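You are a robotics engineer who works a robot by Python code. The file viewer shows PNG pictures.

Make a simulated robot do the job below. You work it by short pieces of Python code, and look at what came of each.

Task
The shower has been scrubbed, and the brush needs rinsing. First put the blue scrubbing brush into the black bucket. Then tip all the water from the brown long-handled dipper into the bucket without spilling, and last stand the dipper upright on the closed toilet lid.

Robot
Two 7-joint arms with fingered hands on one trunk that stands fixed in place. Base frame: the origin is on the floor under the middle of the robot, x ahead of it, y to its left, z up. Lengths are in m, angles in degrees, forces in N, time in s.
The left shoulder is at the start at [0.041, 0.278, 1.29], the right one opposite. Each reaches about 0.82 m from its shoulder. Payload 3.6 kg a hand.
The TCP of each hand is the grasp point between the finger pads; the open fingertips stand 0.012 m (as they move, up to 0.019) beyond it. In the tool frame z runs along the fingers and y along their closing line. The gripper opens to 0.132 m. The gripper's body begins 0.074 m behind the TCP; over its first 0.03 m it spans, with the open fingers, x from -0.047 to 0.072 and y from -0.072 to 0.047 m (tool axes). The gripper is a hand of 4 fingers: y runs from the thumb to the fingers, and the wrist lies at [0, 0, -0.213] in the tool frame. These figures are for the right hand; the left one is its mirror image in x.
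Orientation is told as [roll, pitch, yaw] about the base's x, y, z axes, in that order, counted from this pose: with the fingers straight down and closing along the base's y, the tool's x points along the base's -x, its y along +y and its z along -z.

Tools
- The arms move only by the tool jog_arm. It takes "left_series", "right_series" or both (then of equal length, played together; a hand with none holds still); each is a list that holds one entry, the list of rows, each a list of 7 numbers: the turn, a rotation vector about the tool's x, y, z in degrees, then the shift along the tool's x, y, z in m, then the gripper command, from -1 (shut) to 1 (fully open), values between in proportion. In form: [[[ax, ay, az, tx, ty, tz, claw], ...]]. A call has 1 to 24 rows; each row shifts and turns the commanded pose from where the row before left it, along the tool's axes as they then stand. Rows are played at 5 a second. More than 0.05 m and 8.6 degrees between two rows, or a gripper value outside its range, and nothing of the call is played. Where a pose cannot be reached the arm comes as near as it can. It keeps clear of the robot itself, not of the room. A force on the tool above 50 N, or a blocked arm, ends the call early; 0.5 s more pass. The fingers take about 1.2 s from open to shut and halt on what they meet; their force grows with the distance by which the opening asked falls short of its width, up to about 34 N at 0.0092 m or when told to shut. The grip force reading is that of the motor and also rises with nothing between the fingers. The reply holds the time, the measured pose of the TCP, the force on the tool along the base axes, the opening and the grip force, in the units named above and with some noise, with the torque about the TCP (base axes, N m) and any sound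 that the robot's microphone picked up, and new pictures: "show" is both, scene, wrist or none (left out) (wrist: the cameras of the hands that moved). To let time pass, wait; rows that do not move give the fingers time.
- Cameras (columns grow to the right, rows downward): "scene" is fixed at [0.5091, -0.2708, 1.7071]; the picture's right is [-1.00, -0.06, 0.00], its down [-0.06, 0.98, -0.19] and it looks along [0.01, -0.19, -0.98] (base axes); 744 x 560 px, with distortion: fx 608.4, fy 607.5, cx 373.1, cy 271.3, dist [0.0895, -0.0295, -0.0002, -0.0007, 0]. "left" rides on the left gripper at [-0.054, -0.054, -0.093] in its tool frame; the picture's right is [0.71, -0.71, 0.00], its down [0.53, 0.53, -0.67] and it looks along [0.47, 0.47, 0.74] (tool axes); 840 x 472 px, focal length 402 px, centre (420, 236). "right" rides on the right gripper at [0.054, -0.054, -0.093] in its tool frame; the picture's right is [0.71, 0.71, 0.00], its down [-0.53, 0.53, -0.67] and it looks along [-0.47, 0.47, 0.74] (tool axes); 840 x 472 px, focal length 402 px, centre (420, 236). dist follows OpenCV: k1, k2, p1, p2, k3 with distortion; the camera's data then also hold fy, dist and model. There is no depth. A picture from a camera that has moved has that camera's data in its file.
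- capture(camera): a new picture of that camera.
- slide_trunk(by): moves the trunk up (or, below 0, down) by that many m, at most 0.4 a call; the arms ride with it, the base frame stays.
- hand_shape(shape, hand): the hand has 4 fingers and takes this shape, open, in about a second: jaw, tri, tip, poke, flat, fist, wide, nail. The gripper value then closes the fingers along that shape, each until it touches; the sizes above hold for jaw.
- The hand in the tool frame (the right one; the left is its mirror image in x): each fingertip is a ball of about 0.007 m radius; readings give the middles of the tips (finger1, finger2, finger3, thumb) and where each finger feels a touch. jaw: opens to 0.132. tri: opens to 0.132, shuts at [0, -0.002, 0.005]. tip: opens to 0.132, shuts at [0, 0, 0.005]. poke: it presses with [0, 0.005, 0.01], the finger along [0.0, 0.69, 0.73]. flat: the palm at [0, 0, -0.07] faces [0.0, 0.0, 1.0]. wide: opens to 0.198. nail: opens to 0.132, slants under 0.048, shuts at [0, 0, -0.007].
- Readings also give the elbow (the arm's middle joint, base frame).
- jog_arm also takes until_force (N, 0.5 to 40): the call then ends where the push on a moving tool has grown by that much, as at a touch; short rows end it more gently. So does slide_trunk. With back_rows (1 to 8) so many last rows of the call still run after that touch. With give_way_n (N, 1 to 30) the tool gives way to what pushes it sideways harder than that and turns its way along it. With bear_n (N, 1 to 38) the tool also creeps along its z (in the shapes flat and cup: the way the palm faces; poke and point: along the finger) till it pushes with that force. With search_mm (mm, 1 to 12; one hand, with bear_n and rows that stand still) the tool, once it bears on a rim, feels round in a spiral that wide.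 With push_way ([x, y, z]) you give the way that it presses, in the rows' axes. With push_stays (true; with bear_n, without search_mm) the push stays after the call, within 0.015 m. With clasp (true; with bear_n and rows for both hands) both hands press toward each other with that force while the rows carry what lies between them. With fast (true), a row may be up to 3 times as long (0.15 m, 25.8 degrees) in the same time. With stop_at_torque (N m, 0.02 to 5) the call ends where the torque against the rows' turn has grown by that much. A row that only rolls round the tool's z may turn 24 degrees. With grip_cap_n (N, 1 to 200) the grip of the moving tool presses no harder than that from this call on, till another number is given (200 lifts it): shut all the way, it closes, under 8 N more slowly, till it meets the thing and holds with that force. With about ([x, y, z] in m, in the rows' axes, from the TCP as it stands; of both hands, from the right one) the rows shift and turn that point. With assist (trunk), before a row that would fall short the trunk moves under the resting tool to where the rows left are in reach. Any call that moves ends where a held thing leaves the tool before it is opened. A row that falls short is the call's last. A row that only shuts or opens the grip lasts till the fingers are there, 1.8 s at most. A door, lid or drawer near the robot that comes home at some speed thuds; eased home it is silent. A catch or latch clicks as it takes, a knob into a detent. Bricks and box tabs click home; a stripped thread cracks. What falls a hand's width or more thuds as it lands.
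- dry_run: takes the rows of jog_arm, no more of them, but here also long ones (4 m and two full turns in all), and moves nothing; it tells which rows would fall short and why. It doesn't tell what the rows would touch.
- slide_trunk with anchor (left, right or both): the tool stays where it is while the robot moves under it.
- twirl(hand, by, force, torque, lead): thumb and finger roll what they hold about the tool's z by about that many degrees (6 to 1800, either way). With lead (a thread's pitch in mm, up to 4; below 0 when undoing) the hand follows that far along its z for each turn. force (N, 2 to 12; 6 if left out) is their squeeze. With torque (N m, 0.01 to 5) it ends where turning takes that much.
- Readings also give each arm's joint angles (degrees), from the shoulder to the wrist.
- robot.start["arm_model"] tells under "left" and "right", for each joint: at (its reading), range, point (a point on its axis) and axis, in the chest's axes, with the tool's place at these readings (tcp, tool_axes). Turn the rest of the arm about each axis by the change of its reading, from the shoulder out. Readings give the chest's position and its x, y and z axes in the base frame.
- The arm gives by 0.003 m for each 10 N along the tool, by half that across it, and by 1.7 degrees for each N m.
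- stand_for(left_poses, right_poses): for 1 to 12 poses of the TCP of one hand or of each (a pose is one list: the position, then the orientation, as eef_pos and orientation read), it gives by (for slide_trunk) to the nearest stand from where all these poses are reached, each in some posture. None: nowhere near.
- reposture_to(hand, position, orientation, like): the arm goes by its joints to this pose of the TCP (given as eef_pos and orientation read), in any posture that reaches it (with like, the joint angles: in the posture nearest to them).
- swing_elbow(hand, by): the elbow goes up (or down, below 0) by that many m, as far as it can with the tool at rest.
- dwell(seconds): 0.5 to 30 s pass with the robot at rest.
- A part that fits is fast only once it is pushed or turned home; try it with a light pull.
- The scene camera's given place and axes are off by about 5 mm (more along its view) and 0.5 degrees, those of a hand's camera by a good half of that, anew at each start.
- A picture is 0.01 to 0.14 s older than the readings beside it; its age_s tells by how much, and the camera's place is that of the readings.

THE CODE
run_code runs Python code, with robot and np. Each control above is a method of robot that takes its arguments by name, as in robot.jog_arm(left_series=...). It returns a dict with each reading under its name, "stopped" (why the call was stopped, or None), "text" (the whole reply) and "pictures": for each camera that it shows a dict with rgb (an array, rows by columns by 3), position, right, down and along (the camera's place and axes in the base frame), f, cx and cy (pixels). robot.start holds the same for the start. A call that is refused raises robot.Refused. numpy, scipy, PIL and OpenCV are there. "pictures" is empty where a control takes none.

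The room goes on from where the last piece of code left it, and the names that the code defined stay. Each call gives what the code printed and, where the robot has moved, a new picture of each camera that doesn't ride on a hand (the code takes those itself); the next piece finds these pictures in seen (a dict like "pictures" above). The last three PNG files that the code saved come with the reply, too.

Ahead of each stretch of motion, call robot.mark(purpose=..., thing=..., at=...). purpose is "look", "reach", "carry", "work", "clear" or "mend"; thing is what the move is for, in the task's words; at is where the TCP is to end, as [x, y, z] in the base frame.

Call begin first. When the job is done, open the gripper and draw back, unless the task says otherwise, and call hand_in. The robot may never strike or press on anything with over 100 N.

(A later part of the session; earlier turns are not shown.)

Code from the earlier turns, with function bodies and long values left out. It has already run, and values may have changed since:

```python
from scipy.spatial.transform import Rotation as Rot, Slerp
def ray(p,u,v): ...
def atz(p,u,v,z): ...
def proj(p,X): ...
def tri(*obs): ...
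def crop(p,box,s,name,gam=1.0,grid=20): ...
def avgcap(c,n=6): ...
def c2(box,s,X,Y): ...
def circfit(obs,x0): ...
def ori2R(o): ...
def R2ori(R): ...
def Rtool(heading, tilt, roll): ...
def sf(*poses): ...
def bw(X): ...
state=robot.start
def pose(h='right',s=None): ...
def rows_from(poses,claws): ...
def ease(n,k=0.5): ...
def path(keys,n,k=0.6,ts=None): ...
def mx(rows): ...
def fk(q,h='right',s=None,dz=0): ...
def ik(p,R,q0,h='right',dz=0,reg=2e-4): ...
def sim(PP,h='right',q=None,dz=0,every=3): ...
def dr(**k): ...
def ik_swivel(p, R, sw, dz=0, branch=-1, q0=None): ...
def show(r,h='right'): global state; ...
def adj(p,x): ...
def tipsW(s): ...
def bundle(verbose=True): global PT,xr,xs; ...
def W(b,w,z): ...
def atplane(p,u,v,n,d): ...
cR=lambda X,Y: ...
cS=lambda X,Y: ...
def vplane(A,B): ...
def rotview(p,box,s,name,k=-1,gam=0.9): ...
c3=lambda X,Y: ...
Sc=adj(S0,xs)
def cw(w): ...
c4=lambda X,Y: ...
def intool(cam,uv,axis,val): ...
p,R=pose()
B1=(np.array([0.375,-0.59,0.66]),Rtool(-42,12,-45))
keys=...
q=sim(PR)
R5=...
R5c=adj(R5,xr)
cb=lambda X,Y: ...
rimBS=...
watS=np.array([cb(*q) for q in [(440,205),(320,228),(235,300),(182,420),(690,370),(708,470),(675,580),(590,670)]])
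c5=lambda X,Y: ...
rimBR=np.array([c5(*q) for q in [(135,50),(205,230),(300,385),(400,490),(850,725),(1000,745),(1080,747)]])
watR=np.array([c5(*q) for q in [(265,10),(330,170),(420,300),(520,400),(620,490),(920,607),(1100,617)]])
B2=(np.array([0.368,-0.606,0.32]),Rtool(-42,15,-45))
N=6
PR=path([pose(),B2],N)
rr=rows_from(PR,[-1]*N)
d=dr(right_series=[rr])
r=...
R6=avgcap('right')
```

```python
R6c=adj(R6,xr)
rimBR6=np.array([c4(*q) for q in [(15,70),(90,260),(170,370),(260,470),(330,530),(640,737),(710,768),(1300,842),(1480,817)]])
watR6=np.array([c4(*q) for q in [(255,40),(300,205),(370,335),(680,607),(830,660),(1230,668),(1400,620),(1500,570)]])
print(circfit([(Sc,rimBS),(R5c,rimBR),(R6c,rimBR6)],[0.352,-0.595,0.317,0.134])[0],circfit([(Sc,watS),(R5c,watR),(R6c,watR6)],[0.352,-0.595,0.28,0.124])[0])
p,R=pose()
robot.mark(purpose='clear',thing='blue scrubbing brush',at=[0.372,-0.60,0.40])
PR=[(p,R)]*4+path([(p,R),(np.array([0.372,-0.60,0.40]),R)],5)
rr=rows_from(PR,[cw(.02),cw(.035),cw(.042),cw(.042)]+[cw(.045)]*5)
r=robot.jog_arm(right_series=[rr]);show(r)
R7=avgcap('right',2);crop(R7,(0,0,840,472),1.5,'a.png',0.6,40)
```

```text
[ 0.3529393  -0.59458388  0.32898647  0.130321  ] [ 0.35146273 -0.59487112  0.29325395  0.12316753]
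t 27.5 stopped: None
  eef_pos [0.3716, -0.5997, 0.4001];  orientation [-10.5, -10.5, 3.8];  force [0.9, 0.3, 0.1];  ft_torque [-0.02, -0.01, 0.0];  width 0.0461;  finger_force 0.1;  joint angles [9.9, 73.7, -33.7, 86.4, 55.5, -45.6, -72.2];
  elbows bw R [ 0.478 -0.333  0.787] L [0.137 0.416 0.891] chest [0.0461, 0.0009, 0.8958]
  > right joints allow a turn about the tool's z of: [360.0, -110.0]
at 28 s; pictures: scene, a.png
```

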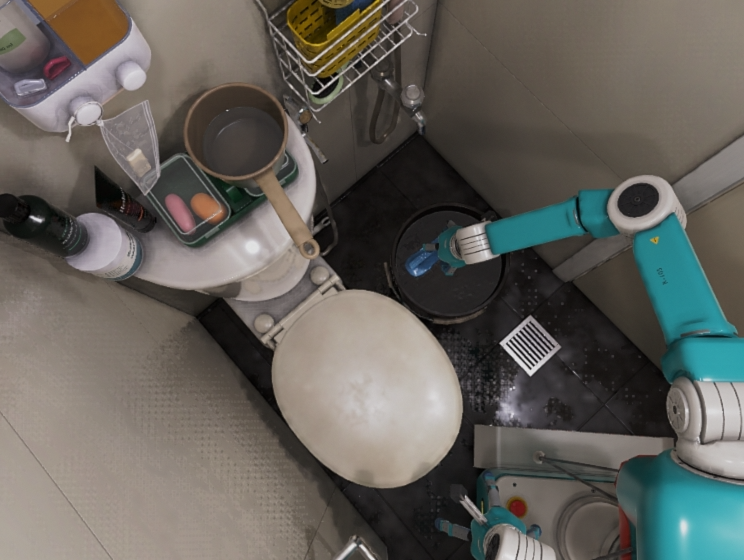

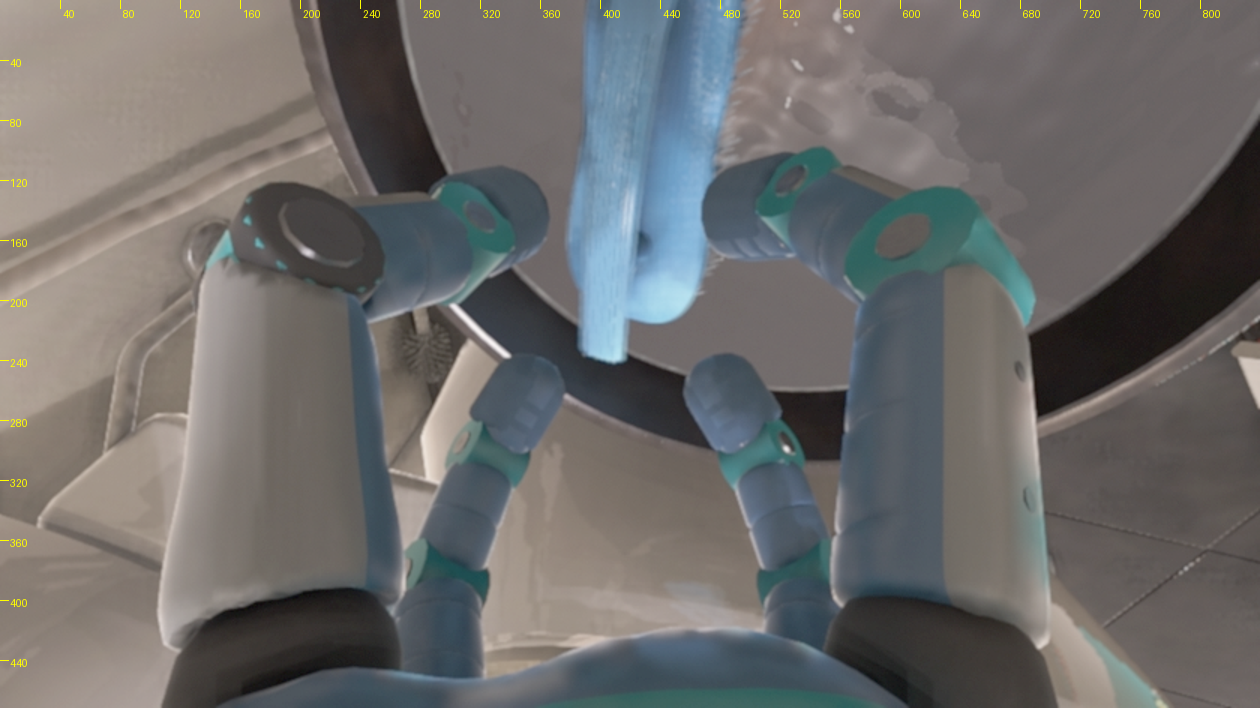

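```python
def chest(by):
    from scipy.interpolate import PchipInterpolator as PI
    bs=[-0.38,-0.12,0]
    x=float(PI(bs,[0.0461,0.0057,0.0005])(by));a=float(PI(bs,[0.2210,0.0272,0.0048])(by))
    return {'chest position':[x,0,1.2752+by],'chest axes':[[np.cos(a),0,-np.sin(a)],[0,1,0],[np.sin(a),0,np.cos(a)]]}
def simby(PP,q,by,every=3,h='right'):
    global state
    keep=state
    for i,(p,R) in enumerate(PP[1:]):
        state={**keep,**chest(by[i] if np.ndim(by) else by)}
        q,e,ea=ik(p,R,q,h)
        if i%every==every-1 or i==len(PP)-2: 
            pts=fk(q,h)[2];print(' ',i+1,q.round(),round(e,3),round(ea,1),'elbow',bw(pts[3]),'wrist',pts[5].round(2))
    state=keep
    return q
HD=-56.8;PRE=15
Gd=(W(0.801,0.0963,0.921),Rtool(HD,90+PRE,-90))
hd=np.array([np.cos(np.radians(HD)),np.sin(np.radians(HD)),0])
CUP=np.array([0.716,-0.617,0.9223])
def Rcup(h,t): return Rot.from_euler('z',h,degrees=True).as_matrix()@Rot.from_euler('y',t,degrees=True).as_matrix()
def tool_for(lip,h,t,sag=4):
    # lip: far rim point; cup heading h, forward tilt t
    C=Rcup(h,t);L=np.linalg.norm((CUP-Gd[0])[:2])+0.068
    return lip-C@np.array([L,0,0.0]),Rtool(h,90+PRE+sag-t,-90)
BK=np.array([0.352,-0.595,0])
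def lipat(d,z,h): return BK+d*np.array([np.cos(np.radians(h)),np.sin(np.radians(h)),0])+[0,0,z]
for BY,H in((-0.13,-50),(-0.17,-60)):
    print('BY',BY,'H',H)
    p,R=pose();q=np.array(state['right_joint angles'])
    dz=np.linspace(0,BY+0.38,6)
    q=simby([(p+[0,0,z],R) for z in dz],q,-0.38+dz[1:],5)
    A=(p+[0,0,dz[-1]],R);preD=(Gd[0]-0.10*hd,Gd[1])
    q=simby(path([A,preD],20),q,BY,5)
    q=simby(path([preD,Gd],3),q,BY)
    keys=[Gd,(Gd[0]+[0,0,.02]-0.03*hd,Gd[1]),tool_for(W(0.80,-0.05,0.88),-55,0),tool_for(lipat(0.04,0.62,H),H,5),tool_for(lipat(0.02,0.47,H),H,25)]
    q=simby(path(keys,20),q,BY,4)
    print(' pour')
    keys=[keys[-1],tool_for(lipat(0.01,0.44,H),H,45),tool_for(lipat(0,0.41,H),H,70),tool_for(lipat(0,0.39,H),H,110)]
    q=simby(path(keys,16),q,BY,2)
```

```text
BY -0.13 H -50
  5 [ 11.  67. -39.  78.  57. -49. -78.] 0.0 0.0 elbow [ 0.46  -0.333  1.016] wrist [ 0.33 -0.56  0.86]
  5 [ 15.  66. -41.  93.  29. -66. -58.] 0.0 0.0 elbow [ 0.468 -0.317  1.011] wrist [ 0.35 -0.47  0.88]
  10 [ 29.  55. -53.  97.   0. -94. -55.] 0.0 0.0 elbow [ 0.484 -0.24   0.987] wrist [ 0.39 -0.35  0.89]
  15 [  44.   44.  -67.   85.  -21. -108.  -63.] 0.0 0.0 elbow [ 0.493 -0.148  0.987] wrist [ 0.43 -0.27  0.88]
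  20 [  52.   38.  -76.   74.  -32. -110.  -68.] 0.0 0.0 elbow [ 0.491 -0.099  0.998] wrist [ 0.47 -0.24  0.87]
  3 [ 54.  38. -74.  54. -29. -92. -61.] 0.0 0.0 elbow [ 0.494 -0.091  1.008] wrist [ 0.52 -0.33  0.87]
  4 [  51.   45.  -75.   78.  -32. -108.  -67.] 0.0 0.0 elbow [ 0.504 -0.13   1.012] wrist [ 0.46 -0.28  0.88]
  8 [  19.   44.  -59.  101.  -65. -114.  -79.] 0.0 0.0 elbow [ 0.432 -0.239  0.922] wrist [ 0.3  -0.26  0.82]
  12 [   0.   39.  -62.   88.  -73. -114.  -57.] 0.0 0.0 elbow [ 0.349 -0.302  0.888] wrist [ 0.16 -0.29  0.7 ]
  16 [  -1.   24.  -63.   50.  -69. -103.  -29.] 0.0 0.0 elbow [ 0.291 -0.254  0.85 ] wrist [ 0.11 -0.3   0.58]
  20 [ -1.  23. -63.  49. -62. -89. -28.] 0.0 0.0 elbow [ 0.287 -0.251  0.848] wrist [ 0.11 -0.3   0.58]
 pour
  2 [ -3.  30. -61.  64. -58. -86. -36.] 0.0 0.0 elbow [ 0.305 -0.287  0.864] wrist [ 0.11 -0.31  0.62]
  4 [ -5.  40. -59.  81. -48. -81. -44.] 0.0 0.0 elbow [ 0.331 -0.323  0.891] wrist [ 0.13 -0.33  0.66]
  6 [ -4.  50. -55.  93. -31. -73. -52.] 0.0 0.0 elbow [ 0.366 -0.348  0.926] wrist [ 0.16 -0.37  0.72]
  8 [ -0.  60. -52.  96.  -8. -61. -61.] 0.0 0.0 elbow [ 0.409 -0.356  0.97 ] wrist [ 0.21 -0.43  0.77]
  10 [  9.  67. -54.  88.  21. -47. -78.] 0.0 0.0 elbow [ 0.447 -0.342  1.004] wrist [ 0.27 -0.49  0.8 ]
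  12 [  18.   66.  -56.   70.   58.  -40. -111.] 0.0 0.0 elbow [ 0.47  -0.31   1.009] wrist [ 0.32 -0.56  0.81]
  14 [  26.   55.  -49.   41.   80.  -49. -146.] 0.0 0.0 elbow [ 0.478 -0.251  0.981] wrist [ 0.37 -0.62  0.81]
  16 [  38.   46.  -70.   11.  111.  -51. -169.] 0.013 3.2 elbow [ 0.484 -0.175  0.973] wrist [ 0.39 -0.64  0.81]
BY -0.17 H -60
  5 [ 11.  68. -39.  78.  57. -49. -78.] 0.0 0.0 elbow [ 0.461 -0.333  0.977] wrist [ 0.33 -0.56  0.82]
  5 [ 15.  67. -41.  95.  30. -67. -58.] 0.0 0.0 elbow [ 0.47  -0.319  0.977] wrist [ 0.35 -0.47  0.85]
  10 [ 30.  58. -51. 101.   2. -97. -56.] 0.0 0.0 elbow [ 0.491 -0.244  0.957] wrist [ 0.39 -0.35  0.87]
  15 [  46.   48.  -66.   92.  -20. -111.  -66.] 0.0 0.0 elbow [ 0.505 -0.154  0.963] wrist [ 0.43 -0.27  0.87]
  20 [  55.   43.  -75.   82.  -30. -113.  -73.] 0.0 0.0 elbow [ 0.508 -0.107  0.98 ] wrist [ 0.47 -0.24  0.87]
  3 [ 56.  45. -73.  65. -28. -95. -66.] 0.0 0.0 elbow [ 0.513 -0.108  0.991] wrist [ 0.52 -0.33  0.87]
  4 [  54.   50.  -74.   86.  -30. -110.  -72.] 0.0 0.0 elbow [ 0.519 -0.139  0.995] wrist [ 0.46 -0.28  0.88]
  8 [  20.   47.  -55.  109.  -65. -114.  -87.] 0.0 0.0 elbow [ 0.443 -0.245  0.894] wrist [ 0.31 -0.26  0.82]
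  12 [   0.   38.  -55.   97.  -76. -114.  -69.] 0.0 0.0 elbow [ 0.347 -0.297  0.844] wrist [ 0.2  -0.27  0.7 ]
  16 [  -1.   24.  -54.   65.  -70. -107.  -45.] 0.0 0.0 elbow [ 0.295 -0.254  0.811] wrist [ 0.16 -0.27  0.58]
  20 [ -1.  23. -53.  64. -61. -95. -43.] 0.0 0.0 elbow [ 0.288 -0.252  0.809] wrist [ 0.16 -0.26  0.58]
 pour
  2 [ -4.  28. -51.  76. -56. -93. -49.] 0.0 0.0 elbow [ 0.298 -0.28   0.82 ] wrist [ 0.17 -0.27  0.62]
  4 [ -6.  35. -47.  90. -46. -88. -56.] 0.0 0.0 elbow [ 0.316 -0.313  0.839] wrist [ 0.18 -0.3   0.66]
  6 [ -7.  44. -41. 100. -28. -82. -64.] 0.0 0.0 elbow [ 0.343 -0.341  0.867] wrist [ 0.2  -0.34  0.72]
  8 [ -6.  53. -33. 103.  -4. -74. -73.] 0.0 0.0 elbow [ 0.379 -0.359  0.904] wrist [ 0.24 -0.4   0.77]
  10 [ -2.  60. -28.  95.  22. -63. -86.] 0.0 0.0 elbow [ 0.413 -0.358  0.935] wrist [ 0.29 -0.48  0.8 ]
  12 [   6.   61.  -26.   79.   47.  -59. -108.] 0.0 0.0 elbow [ 0.439 -0.336  0.945] wrist [ 0.33 -0.56  0.81]
  14 [  16.   57.  -25.   55.   63.  -62. -132.] 0.0 0.0 elbow [ 0.462 -0.289  0.937] wrist [ 0.37 -0.62  0.81]
  16 [  32.   49.  -24.   22.   68.  -64. -155.] 0.0 0.0 elbow [ 0.49  -0.208  0.942] wrist [ 0.39 -0.66  0.8 ]
at 28 s; pictures: none, as the robot has not moved
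```

```python
preD=(Gd[0]-0.095*hd,Gd[1])
robot.mark(purpose='reach',thing='brown long-handled dipper',at=preD[0].round(3).tolist())
r=robot.slide_trunk(by=0.23);show(r);print(state['chest axes'],state['left_eef_pos'])
N=18
PR=path([pose(),(W(0.69,0.0,0.83),Rtool(-46,68,-70)),preD],N,k=0.5)
rr=rows_from(PR,[cw(0.05)]*N);print(mx(rr));d=dr(right_series=[rr]);print(d);sim(PR)
if r['stopped'] is None and 'would fall short' not in d and 'REFUSED' not in d:
    r=robot.jog_arm(right_series=[rr]);show(r)
R8=avgcap('right');st8=dict(state);crop(R8,(0,0,840,472),1.8,'a.png',0.9,40)
```

```text
t 31.1 stopped: None
  eef_pos [0.3705, -0.5983, 0.6301];  orientation [-10.5, -10.5, 3.8];  force [1.1, 0.1, 0.7];  ft_torque [-0.01, 0.0, 0.02];  width 0.0461;  finger_force 0.0;  joint angles [12.2, 69.3, -41.8, 79.2, 57.8, -47.9, -76.4];
  elbows bw R [ 0.464 -0.332  1.003] L [0.109 0.392 1.152] chest [0.0092, -0.0003, 1.1234]
[[0.9993, 0.0, -0.0384], [0.0, 1.0, 0.0], [0.0384, 0.0, 0.9993]] [0.3192, -0.0843, 0.8996]
(np.float64(7.1), np.float64(0.03))
every row is in reach
3 [ 11.  72. -40.  94.  38. -56. -61.] 0.0 0.0 elbow bw [ 0.466 -0.34   1.014]
6 [ 15.  70. -41. 107.  18. -72. -52.] 0.0 0.0 elbow bw [ 0.473 -0.327  1.011]
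9 [ 23.  65. -47. 112.  -3. -87. -55.] 0.0 0.0 elbow bw [ 0.484 -0.29   0.993]
12 [  34.   55.  -56.  105.  -19. -100.  -64.] 0.0 0.0 elbow bw [ 0.496 -0.221  0.974]
15 [  44.   46.  -64.   91.  -30. -107.  -71.] 0.0 0.0 elbow bw [ 0.499 -0.154  0.971]
18 [  49.   40.  -69.   78.  -37. -108.  -74.] 0.0 0.0 elbow bw [ 0.495 -0.111  0.973]
t 35.1 stopped: None
  eef_pos [0.5814, -0.4188, 0.922];  orientation [-104.9, 0.0, 33.2];  force [0.0, -0.7, -0.2];  ft_torque [-0.01, -0.03, 0.0];  width 0.051;  finger_force 0.1;  joint angles [49.7, 40.7, -68.9, 79.2, -36.3, -108.8, -74.6];
  elbows bw R [ 0.494 -0.112  0.974] L [0.108 0.393 1.15 ] chest [0.0096, -0.0003, 1.1234]
  > right joints allow a turn about the tool's z of: [260.0, -110.0]
at 35 s; pictures: scene, a.png
```

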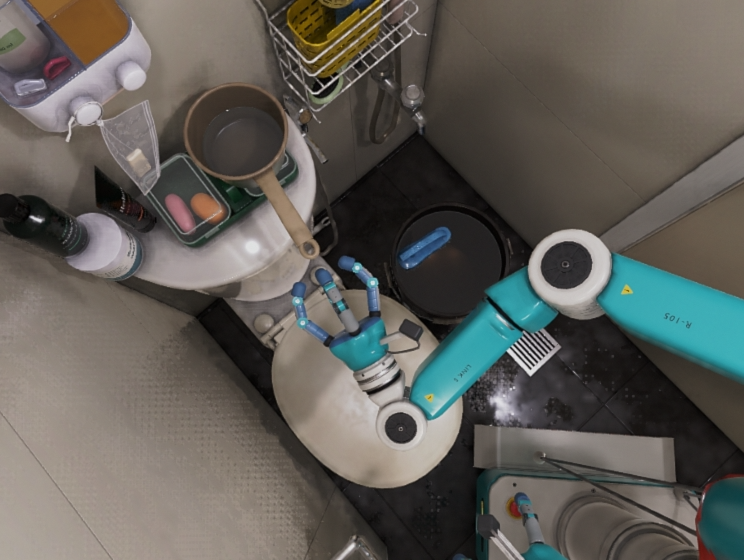

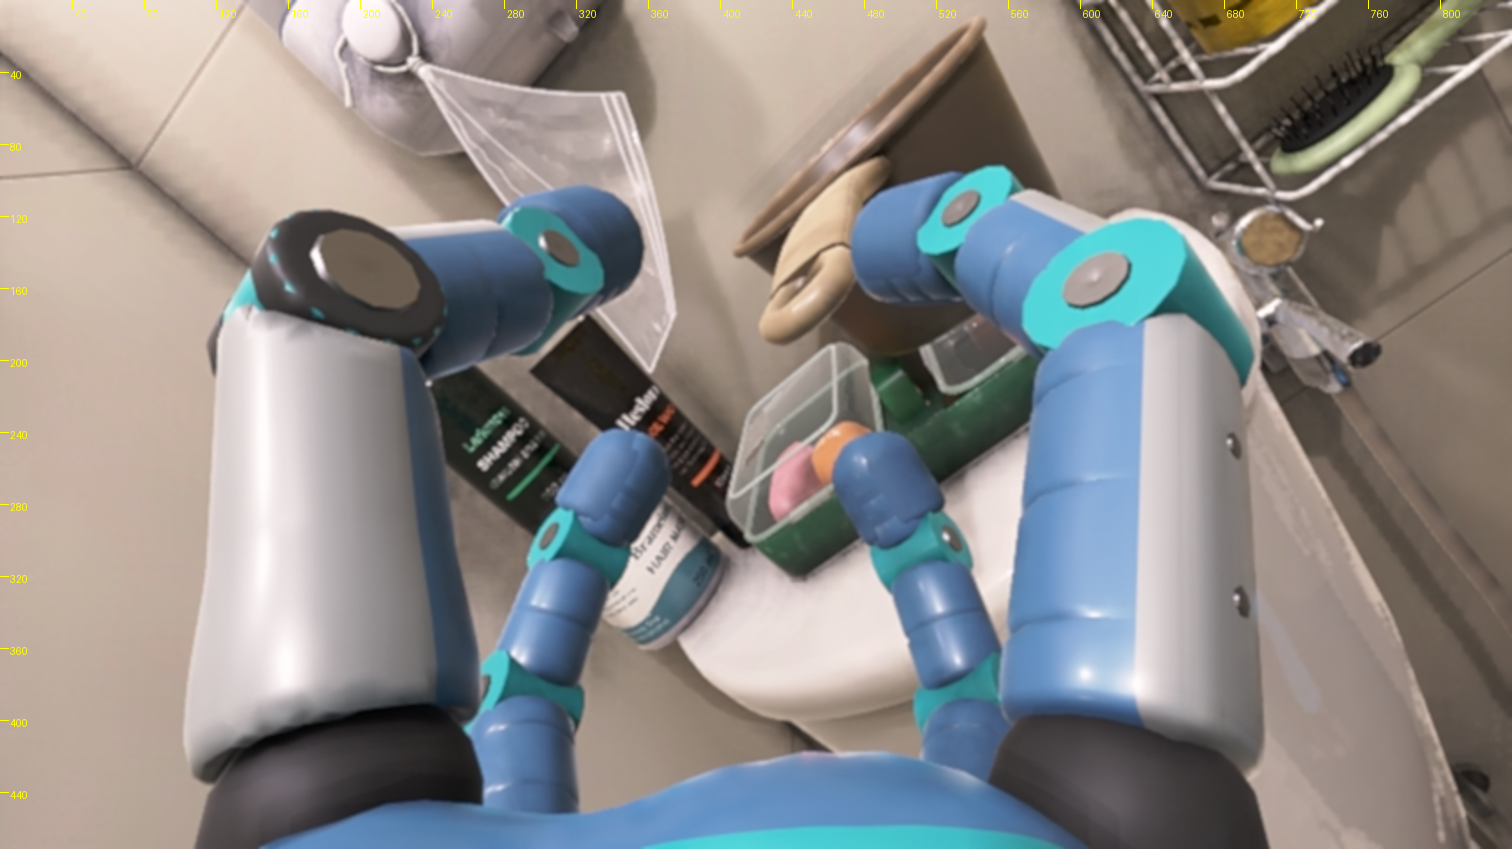

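```python
R8c=adj(R8,xr)
im=crop(R8,(390,0,590,210),5.5,'a.png',0.9,20)
from PIL import ImageDraw
dd=ImageDraw.Draw(im)
def mark(dd,cam,X,box,s,col):
    for u,v in proj(cam,X):
        x,y=(u+.5-box[0])*s,(v+.5-box[1])*s;dd.ellipse([x-3,y-3,x+3,y+3],fill=col)
t=np.linspace(0,2*np.pi,25)
ringP=PT['ring']+0.0125*np.stack([np.cos(t),np.sin(t),0*t],-1)
mark(dd,R8c,ringP,(390,0),5.5,(255,0,0));mark(dd,R8c,[PT['ring']],(390,0),5.5,(255,0,0))
mark(dd,R8c,CUP+0.0685*np.stack([np.cos(t),np.sin(t),0*t],-1),(390,0),5.5,(0,255,0))
lat=np.array([-hd[1],hd[0],0])
mark(dd,R8c,[Gd[0]+0.005*hd+s*0.012*lat for s in(-1,0,1)],(390,0),5.5,(0,0,255))
im.save('a.png')
S8=avgcap('scene');im=crop(S8,(240,150,400,350),5,'b.png',1,20);dd=ImageDraw.Draw(im)
mark(dd,Sc,tipsW(state),(240,150),5,(255,0,0));mark(dd,Sc,[Gd[0]+k*hd for k in(-0.095,-0.06,-0.03,0,0.03,0.06)],(240,150),5,(0,255,0));im.save('b.png')
print(bw(PT['ring']),(PT['ring']-Gd[0])@hd,(PT['ring']-Gd[0])@lat)
```

```text
[0.752 0.104 0.92 ] -0.049174381249782684 -0.0019221013143354572
at 35 s; pictures: a.png, b.png
```

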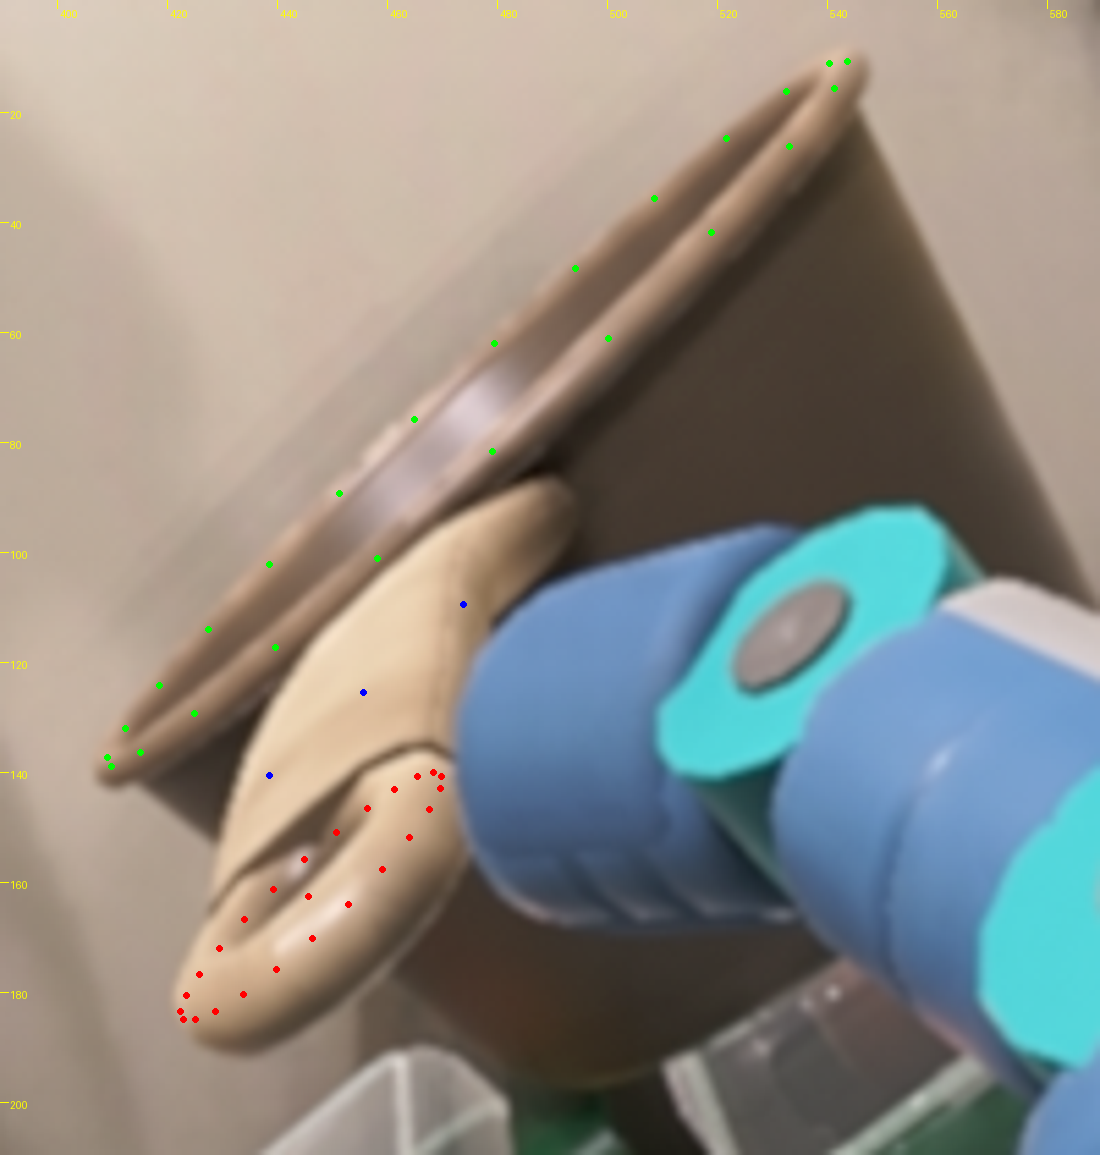

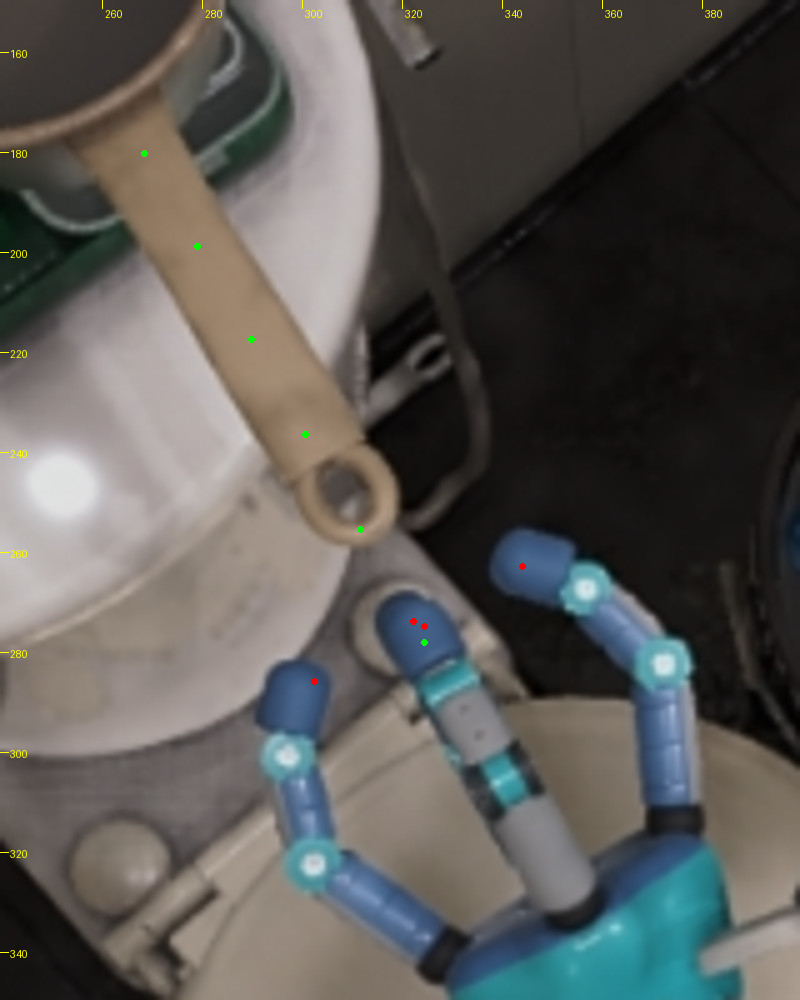

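```python
print('rack corner',bw(tri((Sc,316,110.5),(R8c,715,108))[0]),bw(tri((Sc,284,78),(R8c,671,103))[0]))
Gd=(W(0.801,0.0963,0.9205)-0.001*lat,Rtool(HD,106,-90))
N=6
PR=path([pose(),Gd],N)
rr=rows_from(PR,[cw(w) for w in(0.05,0.05,0.047,0.044,0.04,0.038)])
robot.mark(purpose='reach',thing='brown long-handled dipper',at=Gd[0].round(3).tolist())
r=robot.jog_arm(right_series=[rr],until_force=3);show(r)
if r['stopped'] is None:
    r=robot.jog_arm(right_series=[[[0,0,0,0,0,0,-1]]],grip_cap_n=200);show(r)
print(bw(pose()[0]),state['right_fingertips'])
R9=avgcap('right');st9=dict(state);crop(R9,(0,0,840,472),1.8,'a.png',0.9,40)
```

```text
rack corner [ 0.964 -0.069  0.759] [ 1.046 -0.07   0.752]
t 39.3 stopped: None
  eef_pos [0.6331, -0.4985, 0.9194];  orientation [-106.0, 0.0, 33.4];  force [-0.4, 0.5, 1.0];  ft_torque [-0.02, -0.01, -0.02];  width 0.0374;  finger_force 0.1;  joint angles [51.8, 40.9, -67.1, 59.8, -35.0, -92.2, -66.1];
  elbows bw R [ 0.5   -0.106  0.985] L [0.108 0.393 1.15 ] chest [0.0096, -0.0003, 1.1234]
  > right joints allow a turn about the tool's z of: [250.0, -140.0]
t 41.3 stopped: None
  eef_pos [0.6334, -0.4986, 0.9194];  orientation [-105.7, -0.1, 33.3];  force [0.7, 0.5, -1.0];  ft_torque [0.23, 0.18, -0.04];  width 0.0113;  finger_force 33.8;  joint angles [51.8, 41.1, -67.0, 60.3, -34.7, -92.1, -66.5];
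  elbows bw R [ 0.505 -0.106  0.987] L [0.108 0.393 1.15 ] chest [0.0102, 0.0005, 1.1226]
  > right_touch: [[0.0128, 0.0005, 0.004], [0.0002, 0.0087, 0.0082], [-0.0112, 0.0, 0.0042], [0.0002, -0.004, 0.0033]]
  > right joints allow a turn about the tool's z of: [250.0, -140.0]
[0.8   0.095 0.919] [[0.0162, 0.0001, 0.0035], [0.0007, 0.0119, 0.0051], [-0.0149, -0.0006, 0.0037], [-0.0003, -0.0065, 0.0038]]
at 41 s; pictures: scene, a.png
```

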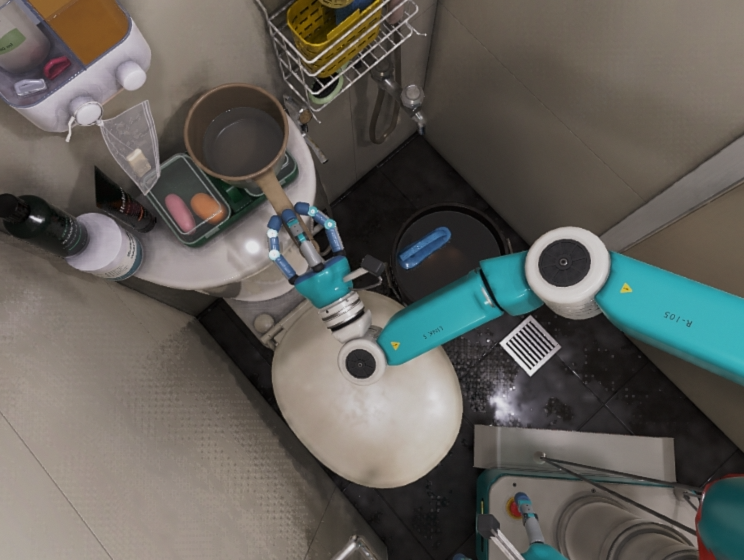

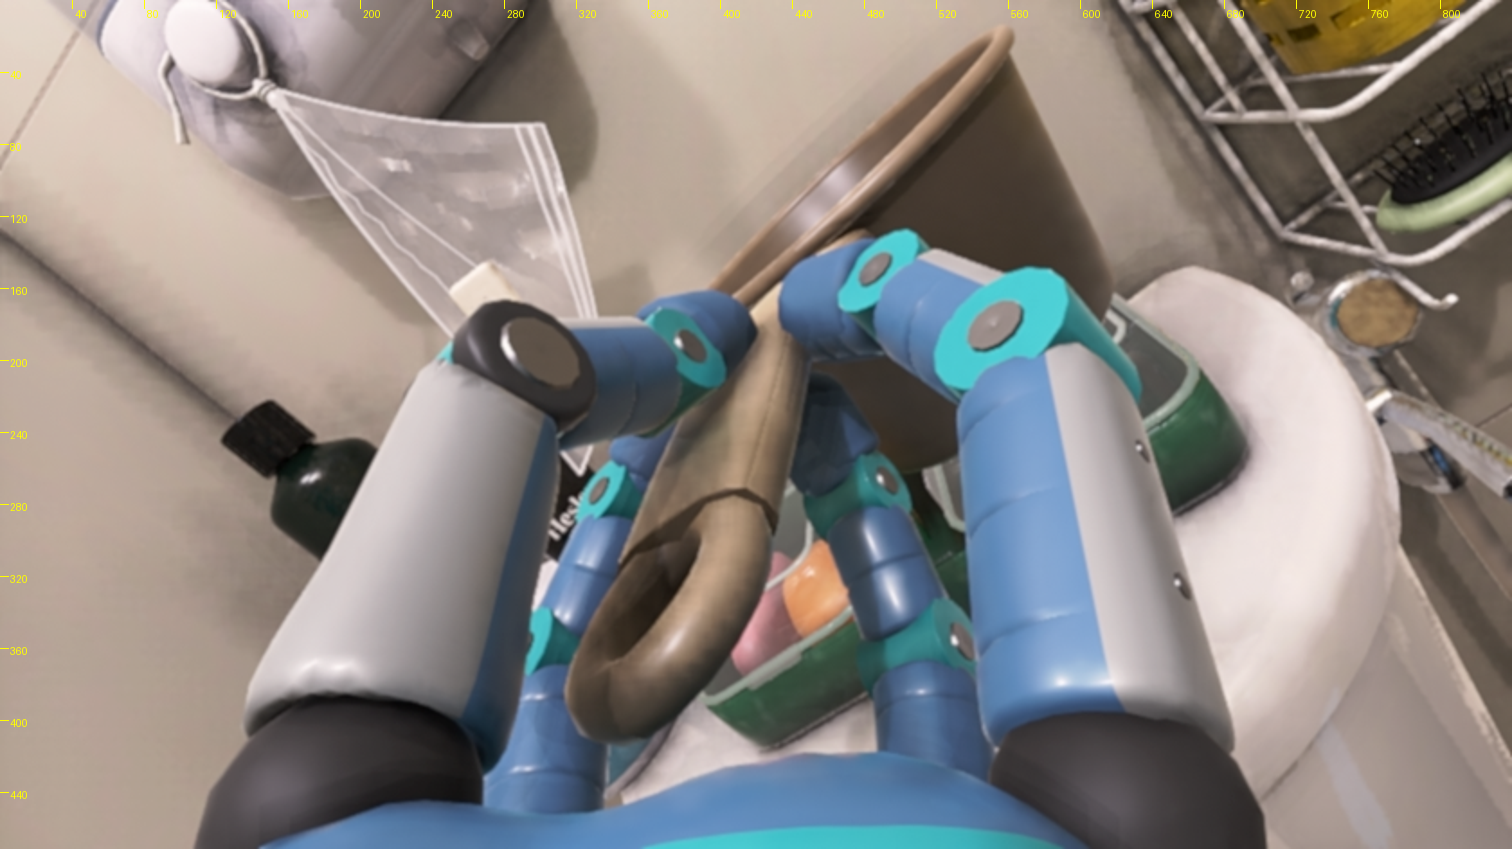

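```python
p,R=pose()
Rg,pg=R.copy(),p.copy()
PR=path([(p,R),(p+[0,0,0.028]-0.003*hd,R),(p+[0,0,0.042]-0.025*hd,R)],8)
rr=rows_from(PR,[-1]*8)
robot.mark(purpose='carry',thing='brown long-handled dipper',at=PR[-1][0].round(3).tolist())
r=robot.jog_arm(right_series=[rr]);show(r);print(state['right_fingertips'])
R10=avgcap('right');S10=avgcap('scene');st10=dict(state);crop(R10,(0,0,840,472),1.8,'a.png',0.9,40)
crop(S10,(150,60,400,330),4,'b.png',0.9,20)
```

```text
t 43.5 stopped: None
  eef_pos [0.6224, -0.4781, 0.9617];  orientation [-106.0, 0.0, 33.4];  force [0.2, -1.4, -4.3];  ft_torque [0.49, 0.32, 0.0];  width 0.0114;  finger_force 33.9;  joint angles [53.7, 46.0, -67.5, 73.2, -32.6, -98.8, -73.0];
  elbows bw R [ 0.516 -0.119  1.004] L [0.108 0.393 1.15 ] chest [0.009, -0.0006, 1.123]
  > right_touch: [[0.0128, -0.0001, 0.0036], [-0.0003, 0.0094, 0.0105], [-0.013, -0.0011, 0.0051], [0.0001, -0.0053, 0.0029]]
  > right joints allow a turn about the tool's z of: [260.0, -140.0]
[[0.0162, 0.0001, 0.0035], [0.0007, 0.0119, 0.0051], [-0.0149, -0.0006, 0.0037], [0.0009, -0.0083, 0.0037]]
at 43 s; pictures: scene, a.png, b.png
```

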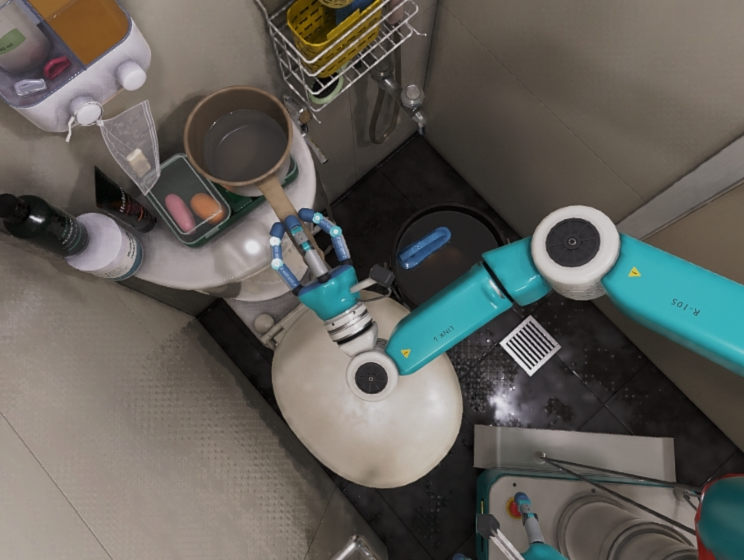

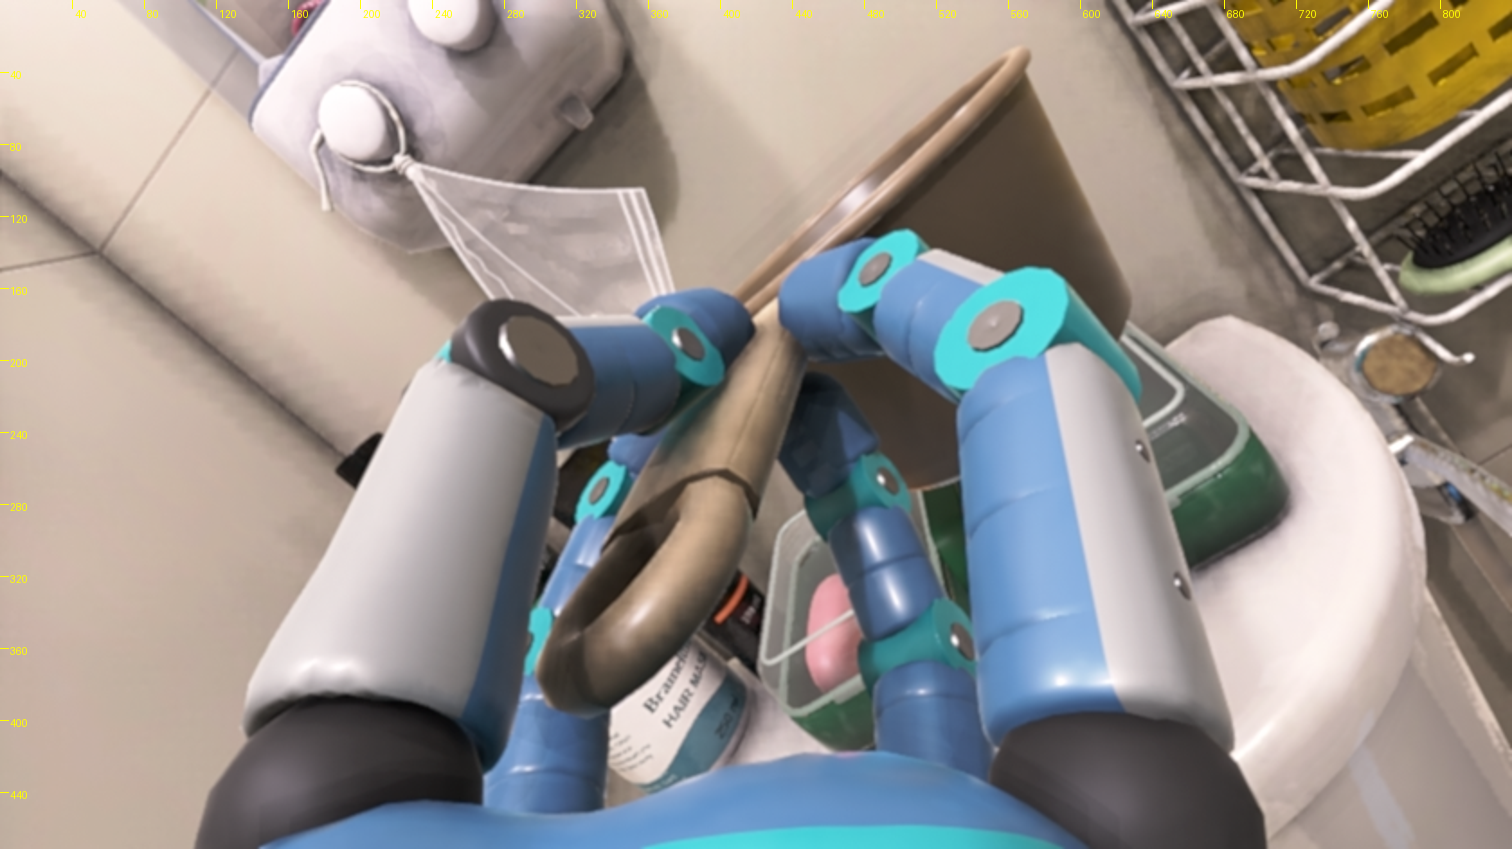

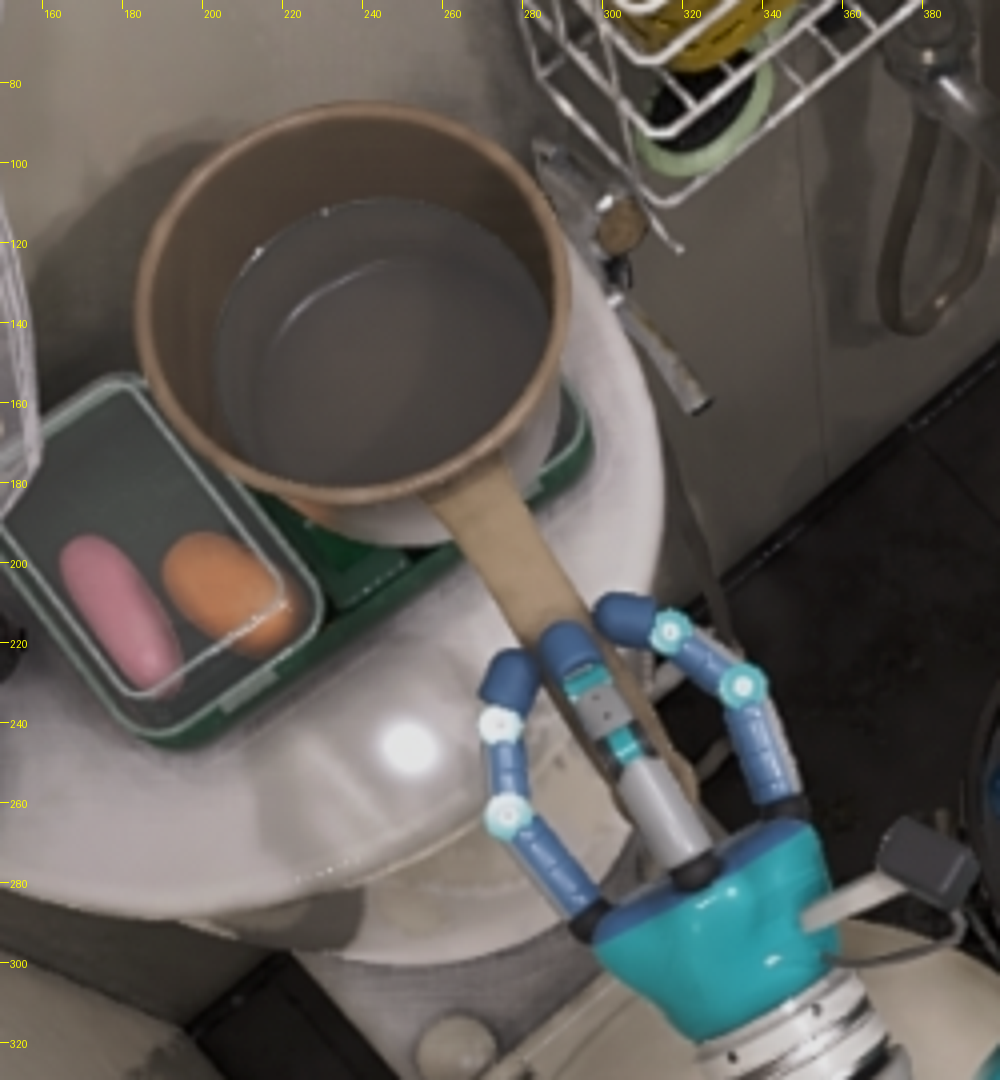

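```python
SAG=4.5
Lh=np.linalg.norm((CUP-pg)[:2])
def toolc(lip,h,t): 
    C=Rcup(h,t);return lip-C@np.array([Lh+0.068,0,0.002]),Rtool(h,106+SAG-t,-90)
def cup_of(p,R):
    Rrel=Rtool(0,106+SAG,-90);C=R@Rrel.T;c=p+C@np.array([Lh,0,0.002]);return c,C
c,C=cup_of(*pose());print(c,bw(c),np.degrees(np.arccos(C[2,2])))
R10c=adj(R10,xr);im=crop(R10,(360,0,680,300),3,'a.png',0.9,20);dd=ImageDraw.Draw(im)
mark(dd,R10c,c+0.0685*np.stack([np.cos(t),np.sin(t),0*t],-1)@C.T,(360,0),3,(0,255,0))
mark(dd,R10c,c+np.stack([0.052*np.cos(t),0.052*np.sin(t),0*t-0.084],-1)@C.T,(360,0),3,(255,0,0));im.save('a.png')
H=-42
P0=toolc(lipat(0.025,0.49,H),H,16)
keys=[pose(),toolc(W(0.885,-0.02,0.935),-50,5),toolc(W(0.80,-0.115,0.85),-42,6),toolc(W(0.735,-0.16,0.68),-40,9),P0]
N=24
PR=path(keys,N,k=0.8);rr=rows_from(PR,[-1]*N);print(mx(rr));print(dr(right_series=[rr]))
q=sim(PR,every=2)
for p_,R_ in PR[::2]:
    c,C=cup_of(p_,R_);print(bw(c),round(np.degrees(np.arccos(C[2,2])),1),end=' | ')
keys=[P0,toolc(lipat(0.005,0.445,H),H,38),toolc(lipat(-0.01,0.405,H),H,65),toolc(lipat(-0.02,0.38,H),H,90),toolc(lipat(-0.03,0.375,H),H,112)]
print();q=sim(path(keys,20),q=q,every=2)
```

```text
[ 0.70171168 -0.59838248  0.95236707] [0.919 0.073 0.952] 4.500000000000009
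(np.float64(1.9), np.float64(0.042))
every row is in reach
2 [  51.   49.  -68.   80.  -33. -101.  -73.] 0.0 0.0 elbow bw [ 0.516 -0.142  1.006]
4 [  48.   55.  -68.   92.  -34. -106.  -74.] 0.0 0.0 elbow bw [ 0.518 -0.177  1.008]
6 [  42.   61.  -69.  105.  -37. -111.  -73.] 0.0 0.0 elbow bw [ 0.516 -0.219  1.013]
8 [  34.   67.  -69.  117.  -43. -114.  -72.] 0.0 0.0 elbow bw [ 0.504 -0.266  1.014]
10 [  20.   71.  -69.  123.  -52. -114.  -66.] 0.0 0.0 elbow bw [ 0.477 -0.321  1.01 ]
12 [  10.   71.  -72.  120.  -61. -114.  -57.] 0.0 0.0 elbow bw [ 0.451 -0.351  0.996]
14 [   3.   63.  -75.  109.  -66. -114.  -50.] 0.0 0.0 elbow bw [ 0.42  -0.356  0.958]
16 [   1.   54.  -77.   92.  -67. -113.  -40.] 0.0 0.0 elbow bw [ 0.387 -0.344  0.916]
18 [  -0.   44.  -77.   76.  -65. -109.  -33.] 0.0 0.0 elbow bw [ 0.356 -0.322  0.88 ]
20 [  -0.   35.  -77.   60.  -63. -105.  -25.] 0.0 0.0 elbow bw [ 0.326 -0.292  0.851]
22 [   1.   25.  -77.   43.  -62. -100.  -18.] 0.0 0.0 elbow bw [ 0.297 -0.257  0.83 ]
24 [  2.  18. -76.  27. -61. -96. -11.] 0.0 0.0 elbow bw [ 0.274 -0.222  0.818]
[0.919 0.073 0.952] 4.5 | [0.905 0.06  0.952] 4.6 | [0.878 0.037 0.95 ] 4.7 | [0.841 0.006 0.945] 4.9 | [ 0.799 -0.033  0.934] 5.2 | [ 0.761 -0.085  0.898] 5.6 | [ 0.726 -0.124  0.847] 6.2 | [ 0.694 -0.15   0.776] 7.6 | [ 0.67  -0.165  0.7  ] 8.8 | [ 0.654 -0.173  0.631] 11.4 | [ 0.641 -0.176  0.573] 13.6 | [ 0.633 -0.175  0.531] 15.2 | [ 0.629 -0.174  0.509] 16.0 | 
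2 [  0.  28. -77.  49. -60. -96. -20.] 0.0 0.0 elbow bw [ 0.304 -0.268  0.835]
4 [ -1.  38. -77.  67. -56. -93. -28.] 0.0 0.0 elbow bw [ 0.334 -0.304  0.859]
6 [ -1.  47. -76.  83. -49. -87. -34.] 0.0 0.0 elbow bw [ 0.365 -0.332  0.891]
8 [  1.  57. -74.  96. -37. -78. -40.] 0.0 0.0 elbow bw [ 0.401 -0.35   0.932]
10 [  6.  67. -72. 101. -20. -64. -45.] 0.0 0.0 elbow bw [ 0.436 -0.354  0.977]
12 [ 15.  73. -73.  98.   1. -48. -55.] 0.0 0.0 elbow bw [ 0.465 -0.342  1.012]
14 [ 27.  75. -82.  87.  31. -32. -76.] 0.0 0.0 elbow bw [ 0.491 -0.314  1.035]
16 [  34.   71.  -85.   71.   75.  -28. -117.] 0.0 0.0 elbow bw [ 0.503 -0.284  1.03 ]
18 [  34.   63.  -75.   50.   98.  -41. -149.] 0.0 0.0 elbow bw [ 0.499 -0.256  0.995]
20 [  38.   49.  -69.   19.  107.  -53. -171.] 0.0 0.0 elbow bw [ 0.49  -0.19   0.957]
at 43 s; pictures: scene, a.png
```

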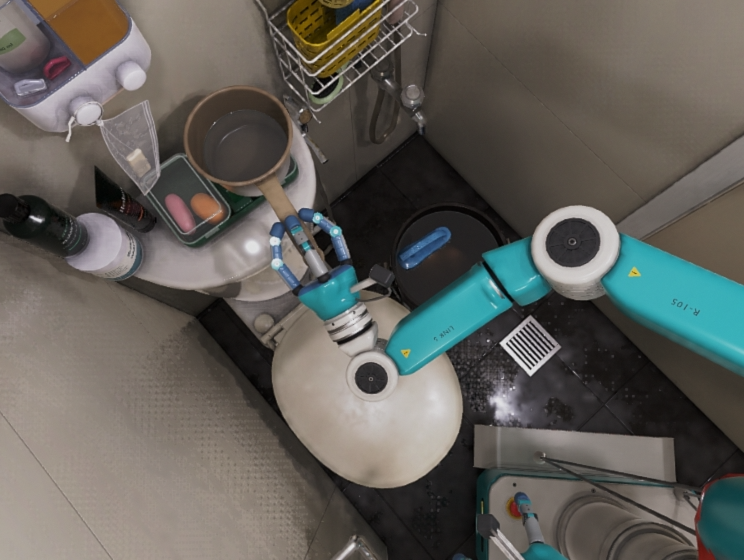

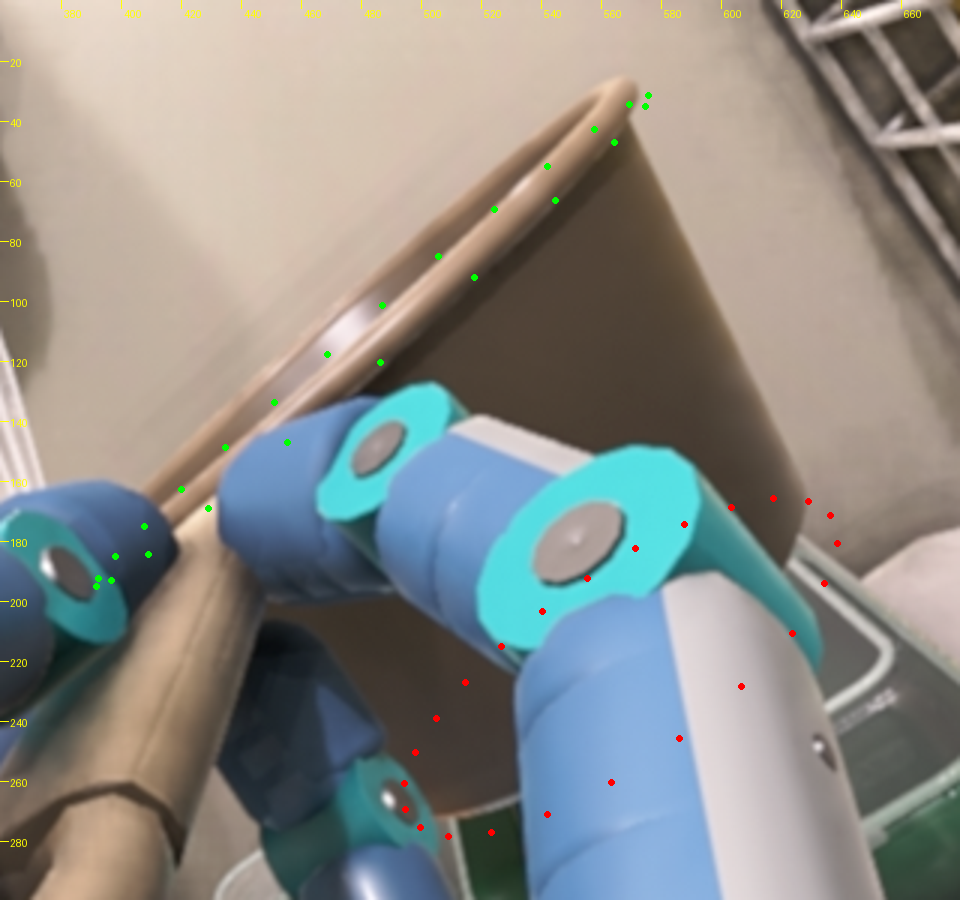

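```python
SAG=2.8
P0=toolc(lipat(0.03,0.495,H),H,16)
keys=[pose(),toolc(W(0.905,-0.035,0.94),-49,4.5),toolc(W(0.87,-0.125,0.86),-42,7),toolc(W(0.81,-0.16,0.69),-39,10),P0]
N=24
PR=path(keys,N,k=0.85);rr=rows_from(PR,[-1]*N);print(mx(rr));d=dr(right_series=[rr]);print(d)
q=sim(PR,every=2)
for p_,R_ in PR[::2]:
    c,C=cup_of(p_,R_);print(bw(c),round(np.degrees(np.arccos(C[2,2])),1),end=' | ')
P=np.array([cup_of(*x)[0] for x in PR]);print('\nmax acc',(np.linalg.norm(np.diff(P,2,axis=0),axis=1)/0.04).max())
```

```text
(np.float64(2.1), np.float64(0.043))
every row is in reach
2 [  52.   49.  -68.   80.  -33. -101.  -73.] 0.0 0.0 elbow bw [ 0.516 -0.141  1.006]
4 [  48.   55.  -68.   92.  -34. -105.  -73.] 0.0 0.0 elbow bw [ 0.519 -0.18   1.011]
6 [  42.   63.  -69.  105.  -35. -108.  -72.] 0.0 0.0 elbow bw [ 0.517 -0.23   1.022]
8 [  35.   73.  -70.  116.  -38. -109.  -66.] 0.0 0.0 elbow bw [ 0.507 -0.284  1.041]
10 [  25.   80.  -74.  118.  -43. -107.  -53.] 0.0 0.0 elbow bw [ 0.488 -0.331  1.057]
12 [  18.   77.  -79.  113.  -49. -108.  -44.] 0.0 0.0 elbow bw [ 0.473 -0.344  1.033]
14 [  13.   67.  -82.  100.  -53. -108.  -37.] 0.0 0.0 elbow bw [ 0.451 -0.337  0.981]
16 [   9.   57.  -84.   85.  -55. -106.  -30.] 0.0 0.0 elbow bw [ 0.422 -0.325  0.932]
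18 [   7.   47.  -85.   72.  -54. -105.  -25.] 0.0 0.0 elbow bw [ 0.388 -0.305  0.89 ]
20 [   5.   37.  -85.   59.  -53. -103.  -21.] 0.0 0.0 elbow bw [ 0.351 -0.281  0.857]
22 [   4.   29.  -85.   46.  -53. -101.  -17.] 0.0 0.0 elbow bw [ 0.319 -0.256  0.836]
24 [  4.  24. -85.  38. -53. -99. -14.] 0.0 0.0 elbow bw [ 0.3   -0.239  0.826]
[0.92  0.073 0.957] 2.8 | [0.907 0.06  0.956] 3.0 | [0.884 0.035 0.954] 3.4 | [ 0.856 -0.003  0.95 ] 4.0 | [ 0.828 -0.05   0.939] 5.0 | [ 0.813 -0.111  0.894] 6.3 | [ 0.786 -0.142  0.832] 7.8 | [ 0.759 -0.159  0.75 ] 9.2 | [ 0.733 -0.173  0.675] 10.8 | [ 0.7   -0.18   0.612] 12.8 | [ 0.669 -0.178  0.563] 14.4 | [ 0.646 -0.176  0.53 ] 15.5 | [ 0.634 -0.174  0.514] 16.0 | 
max acc 0.33165012965877466
at 43 s; pictures: scene
```

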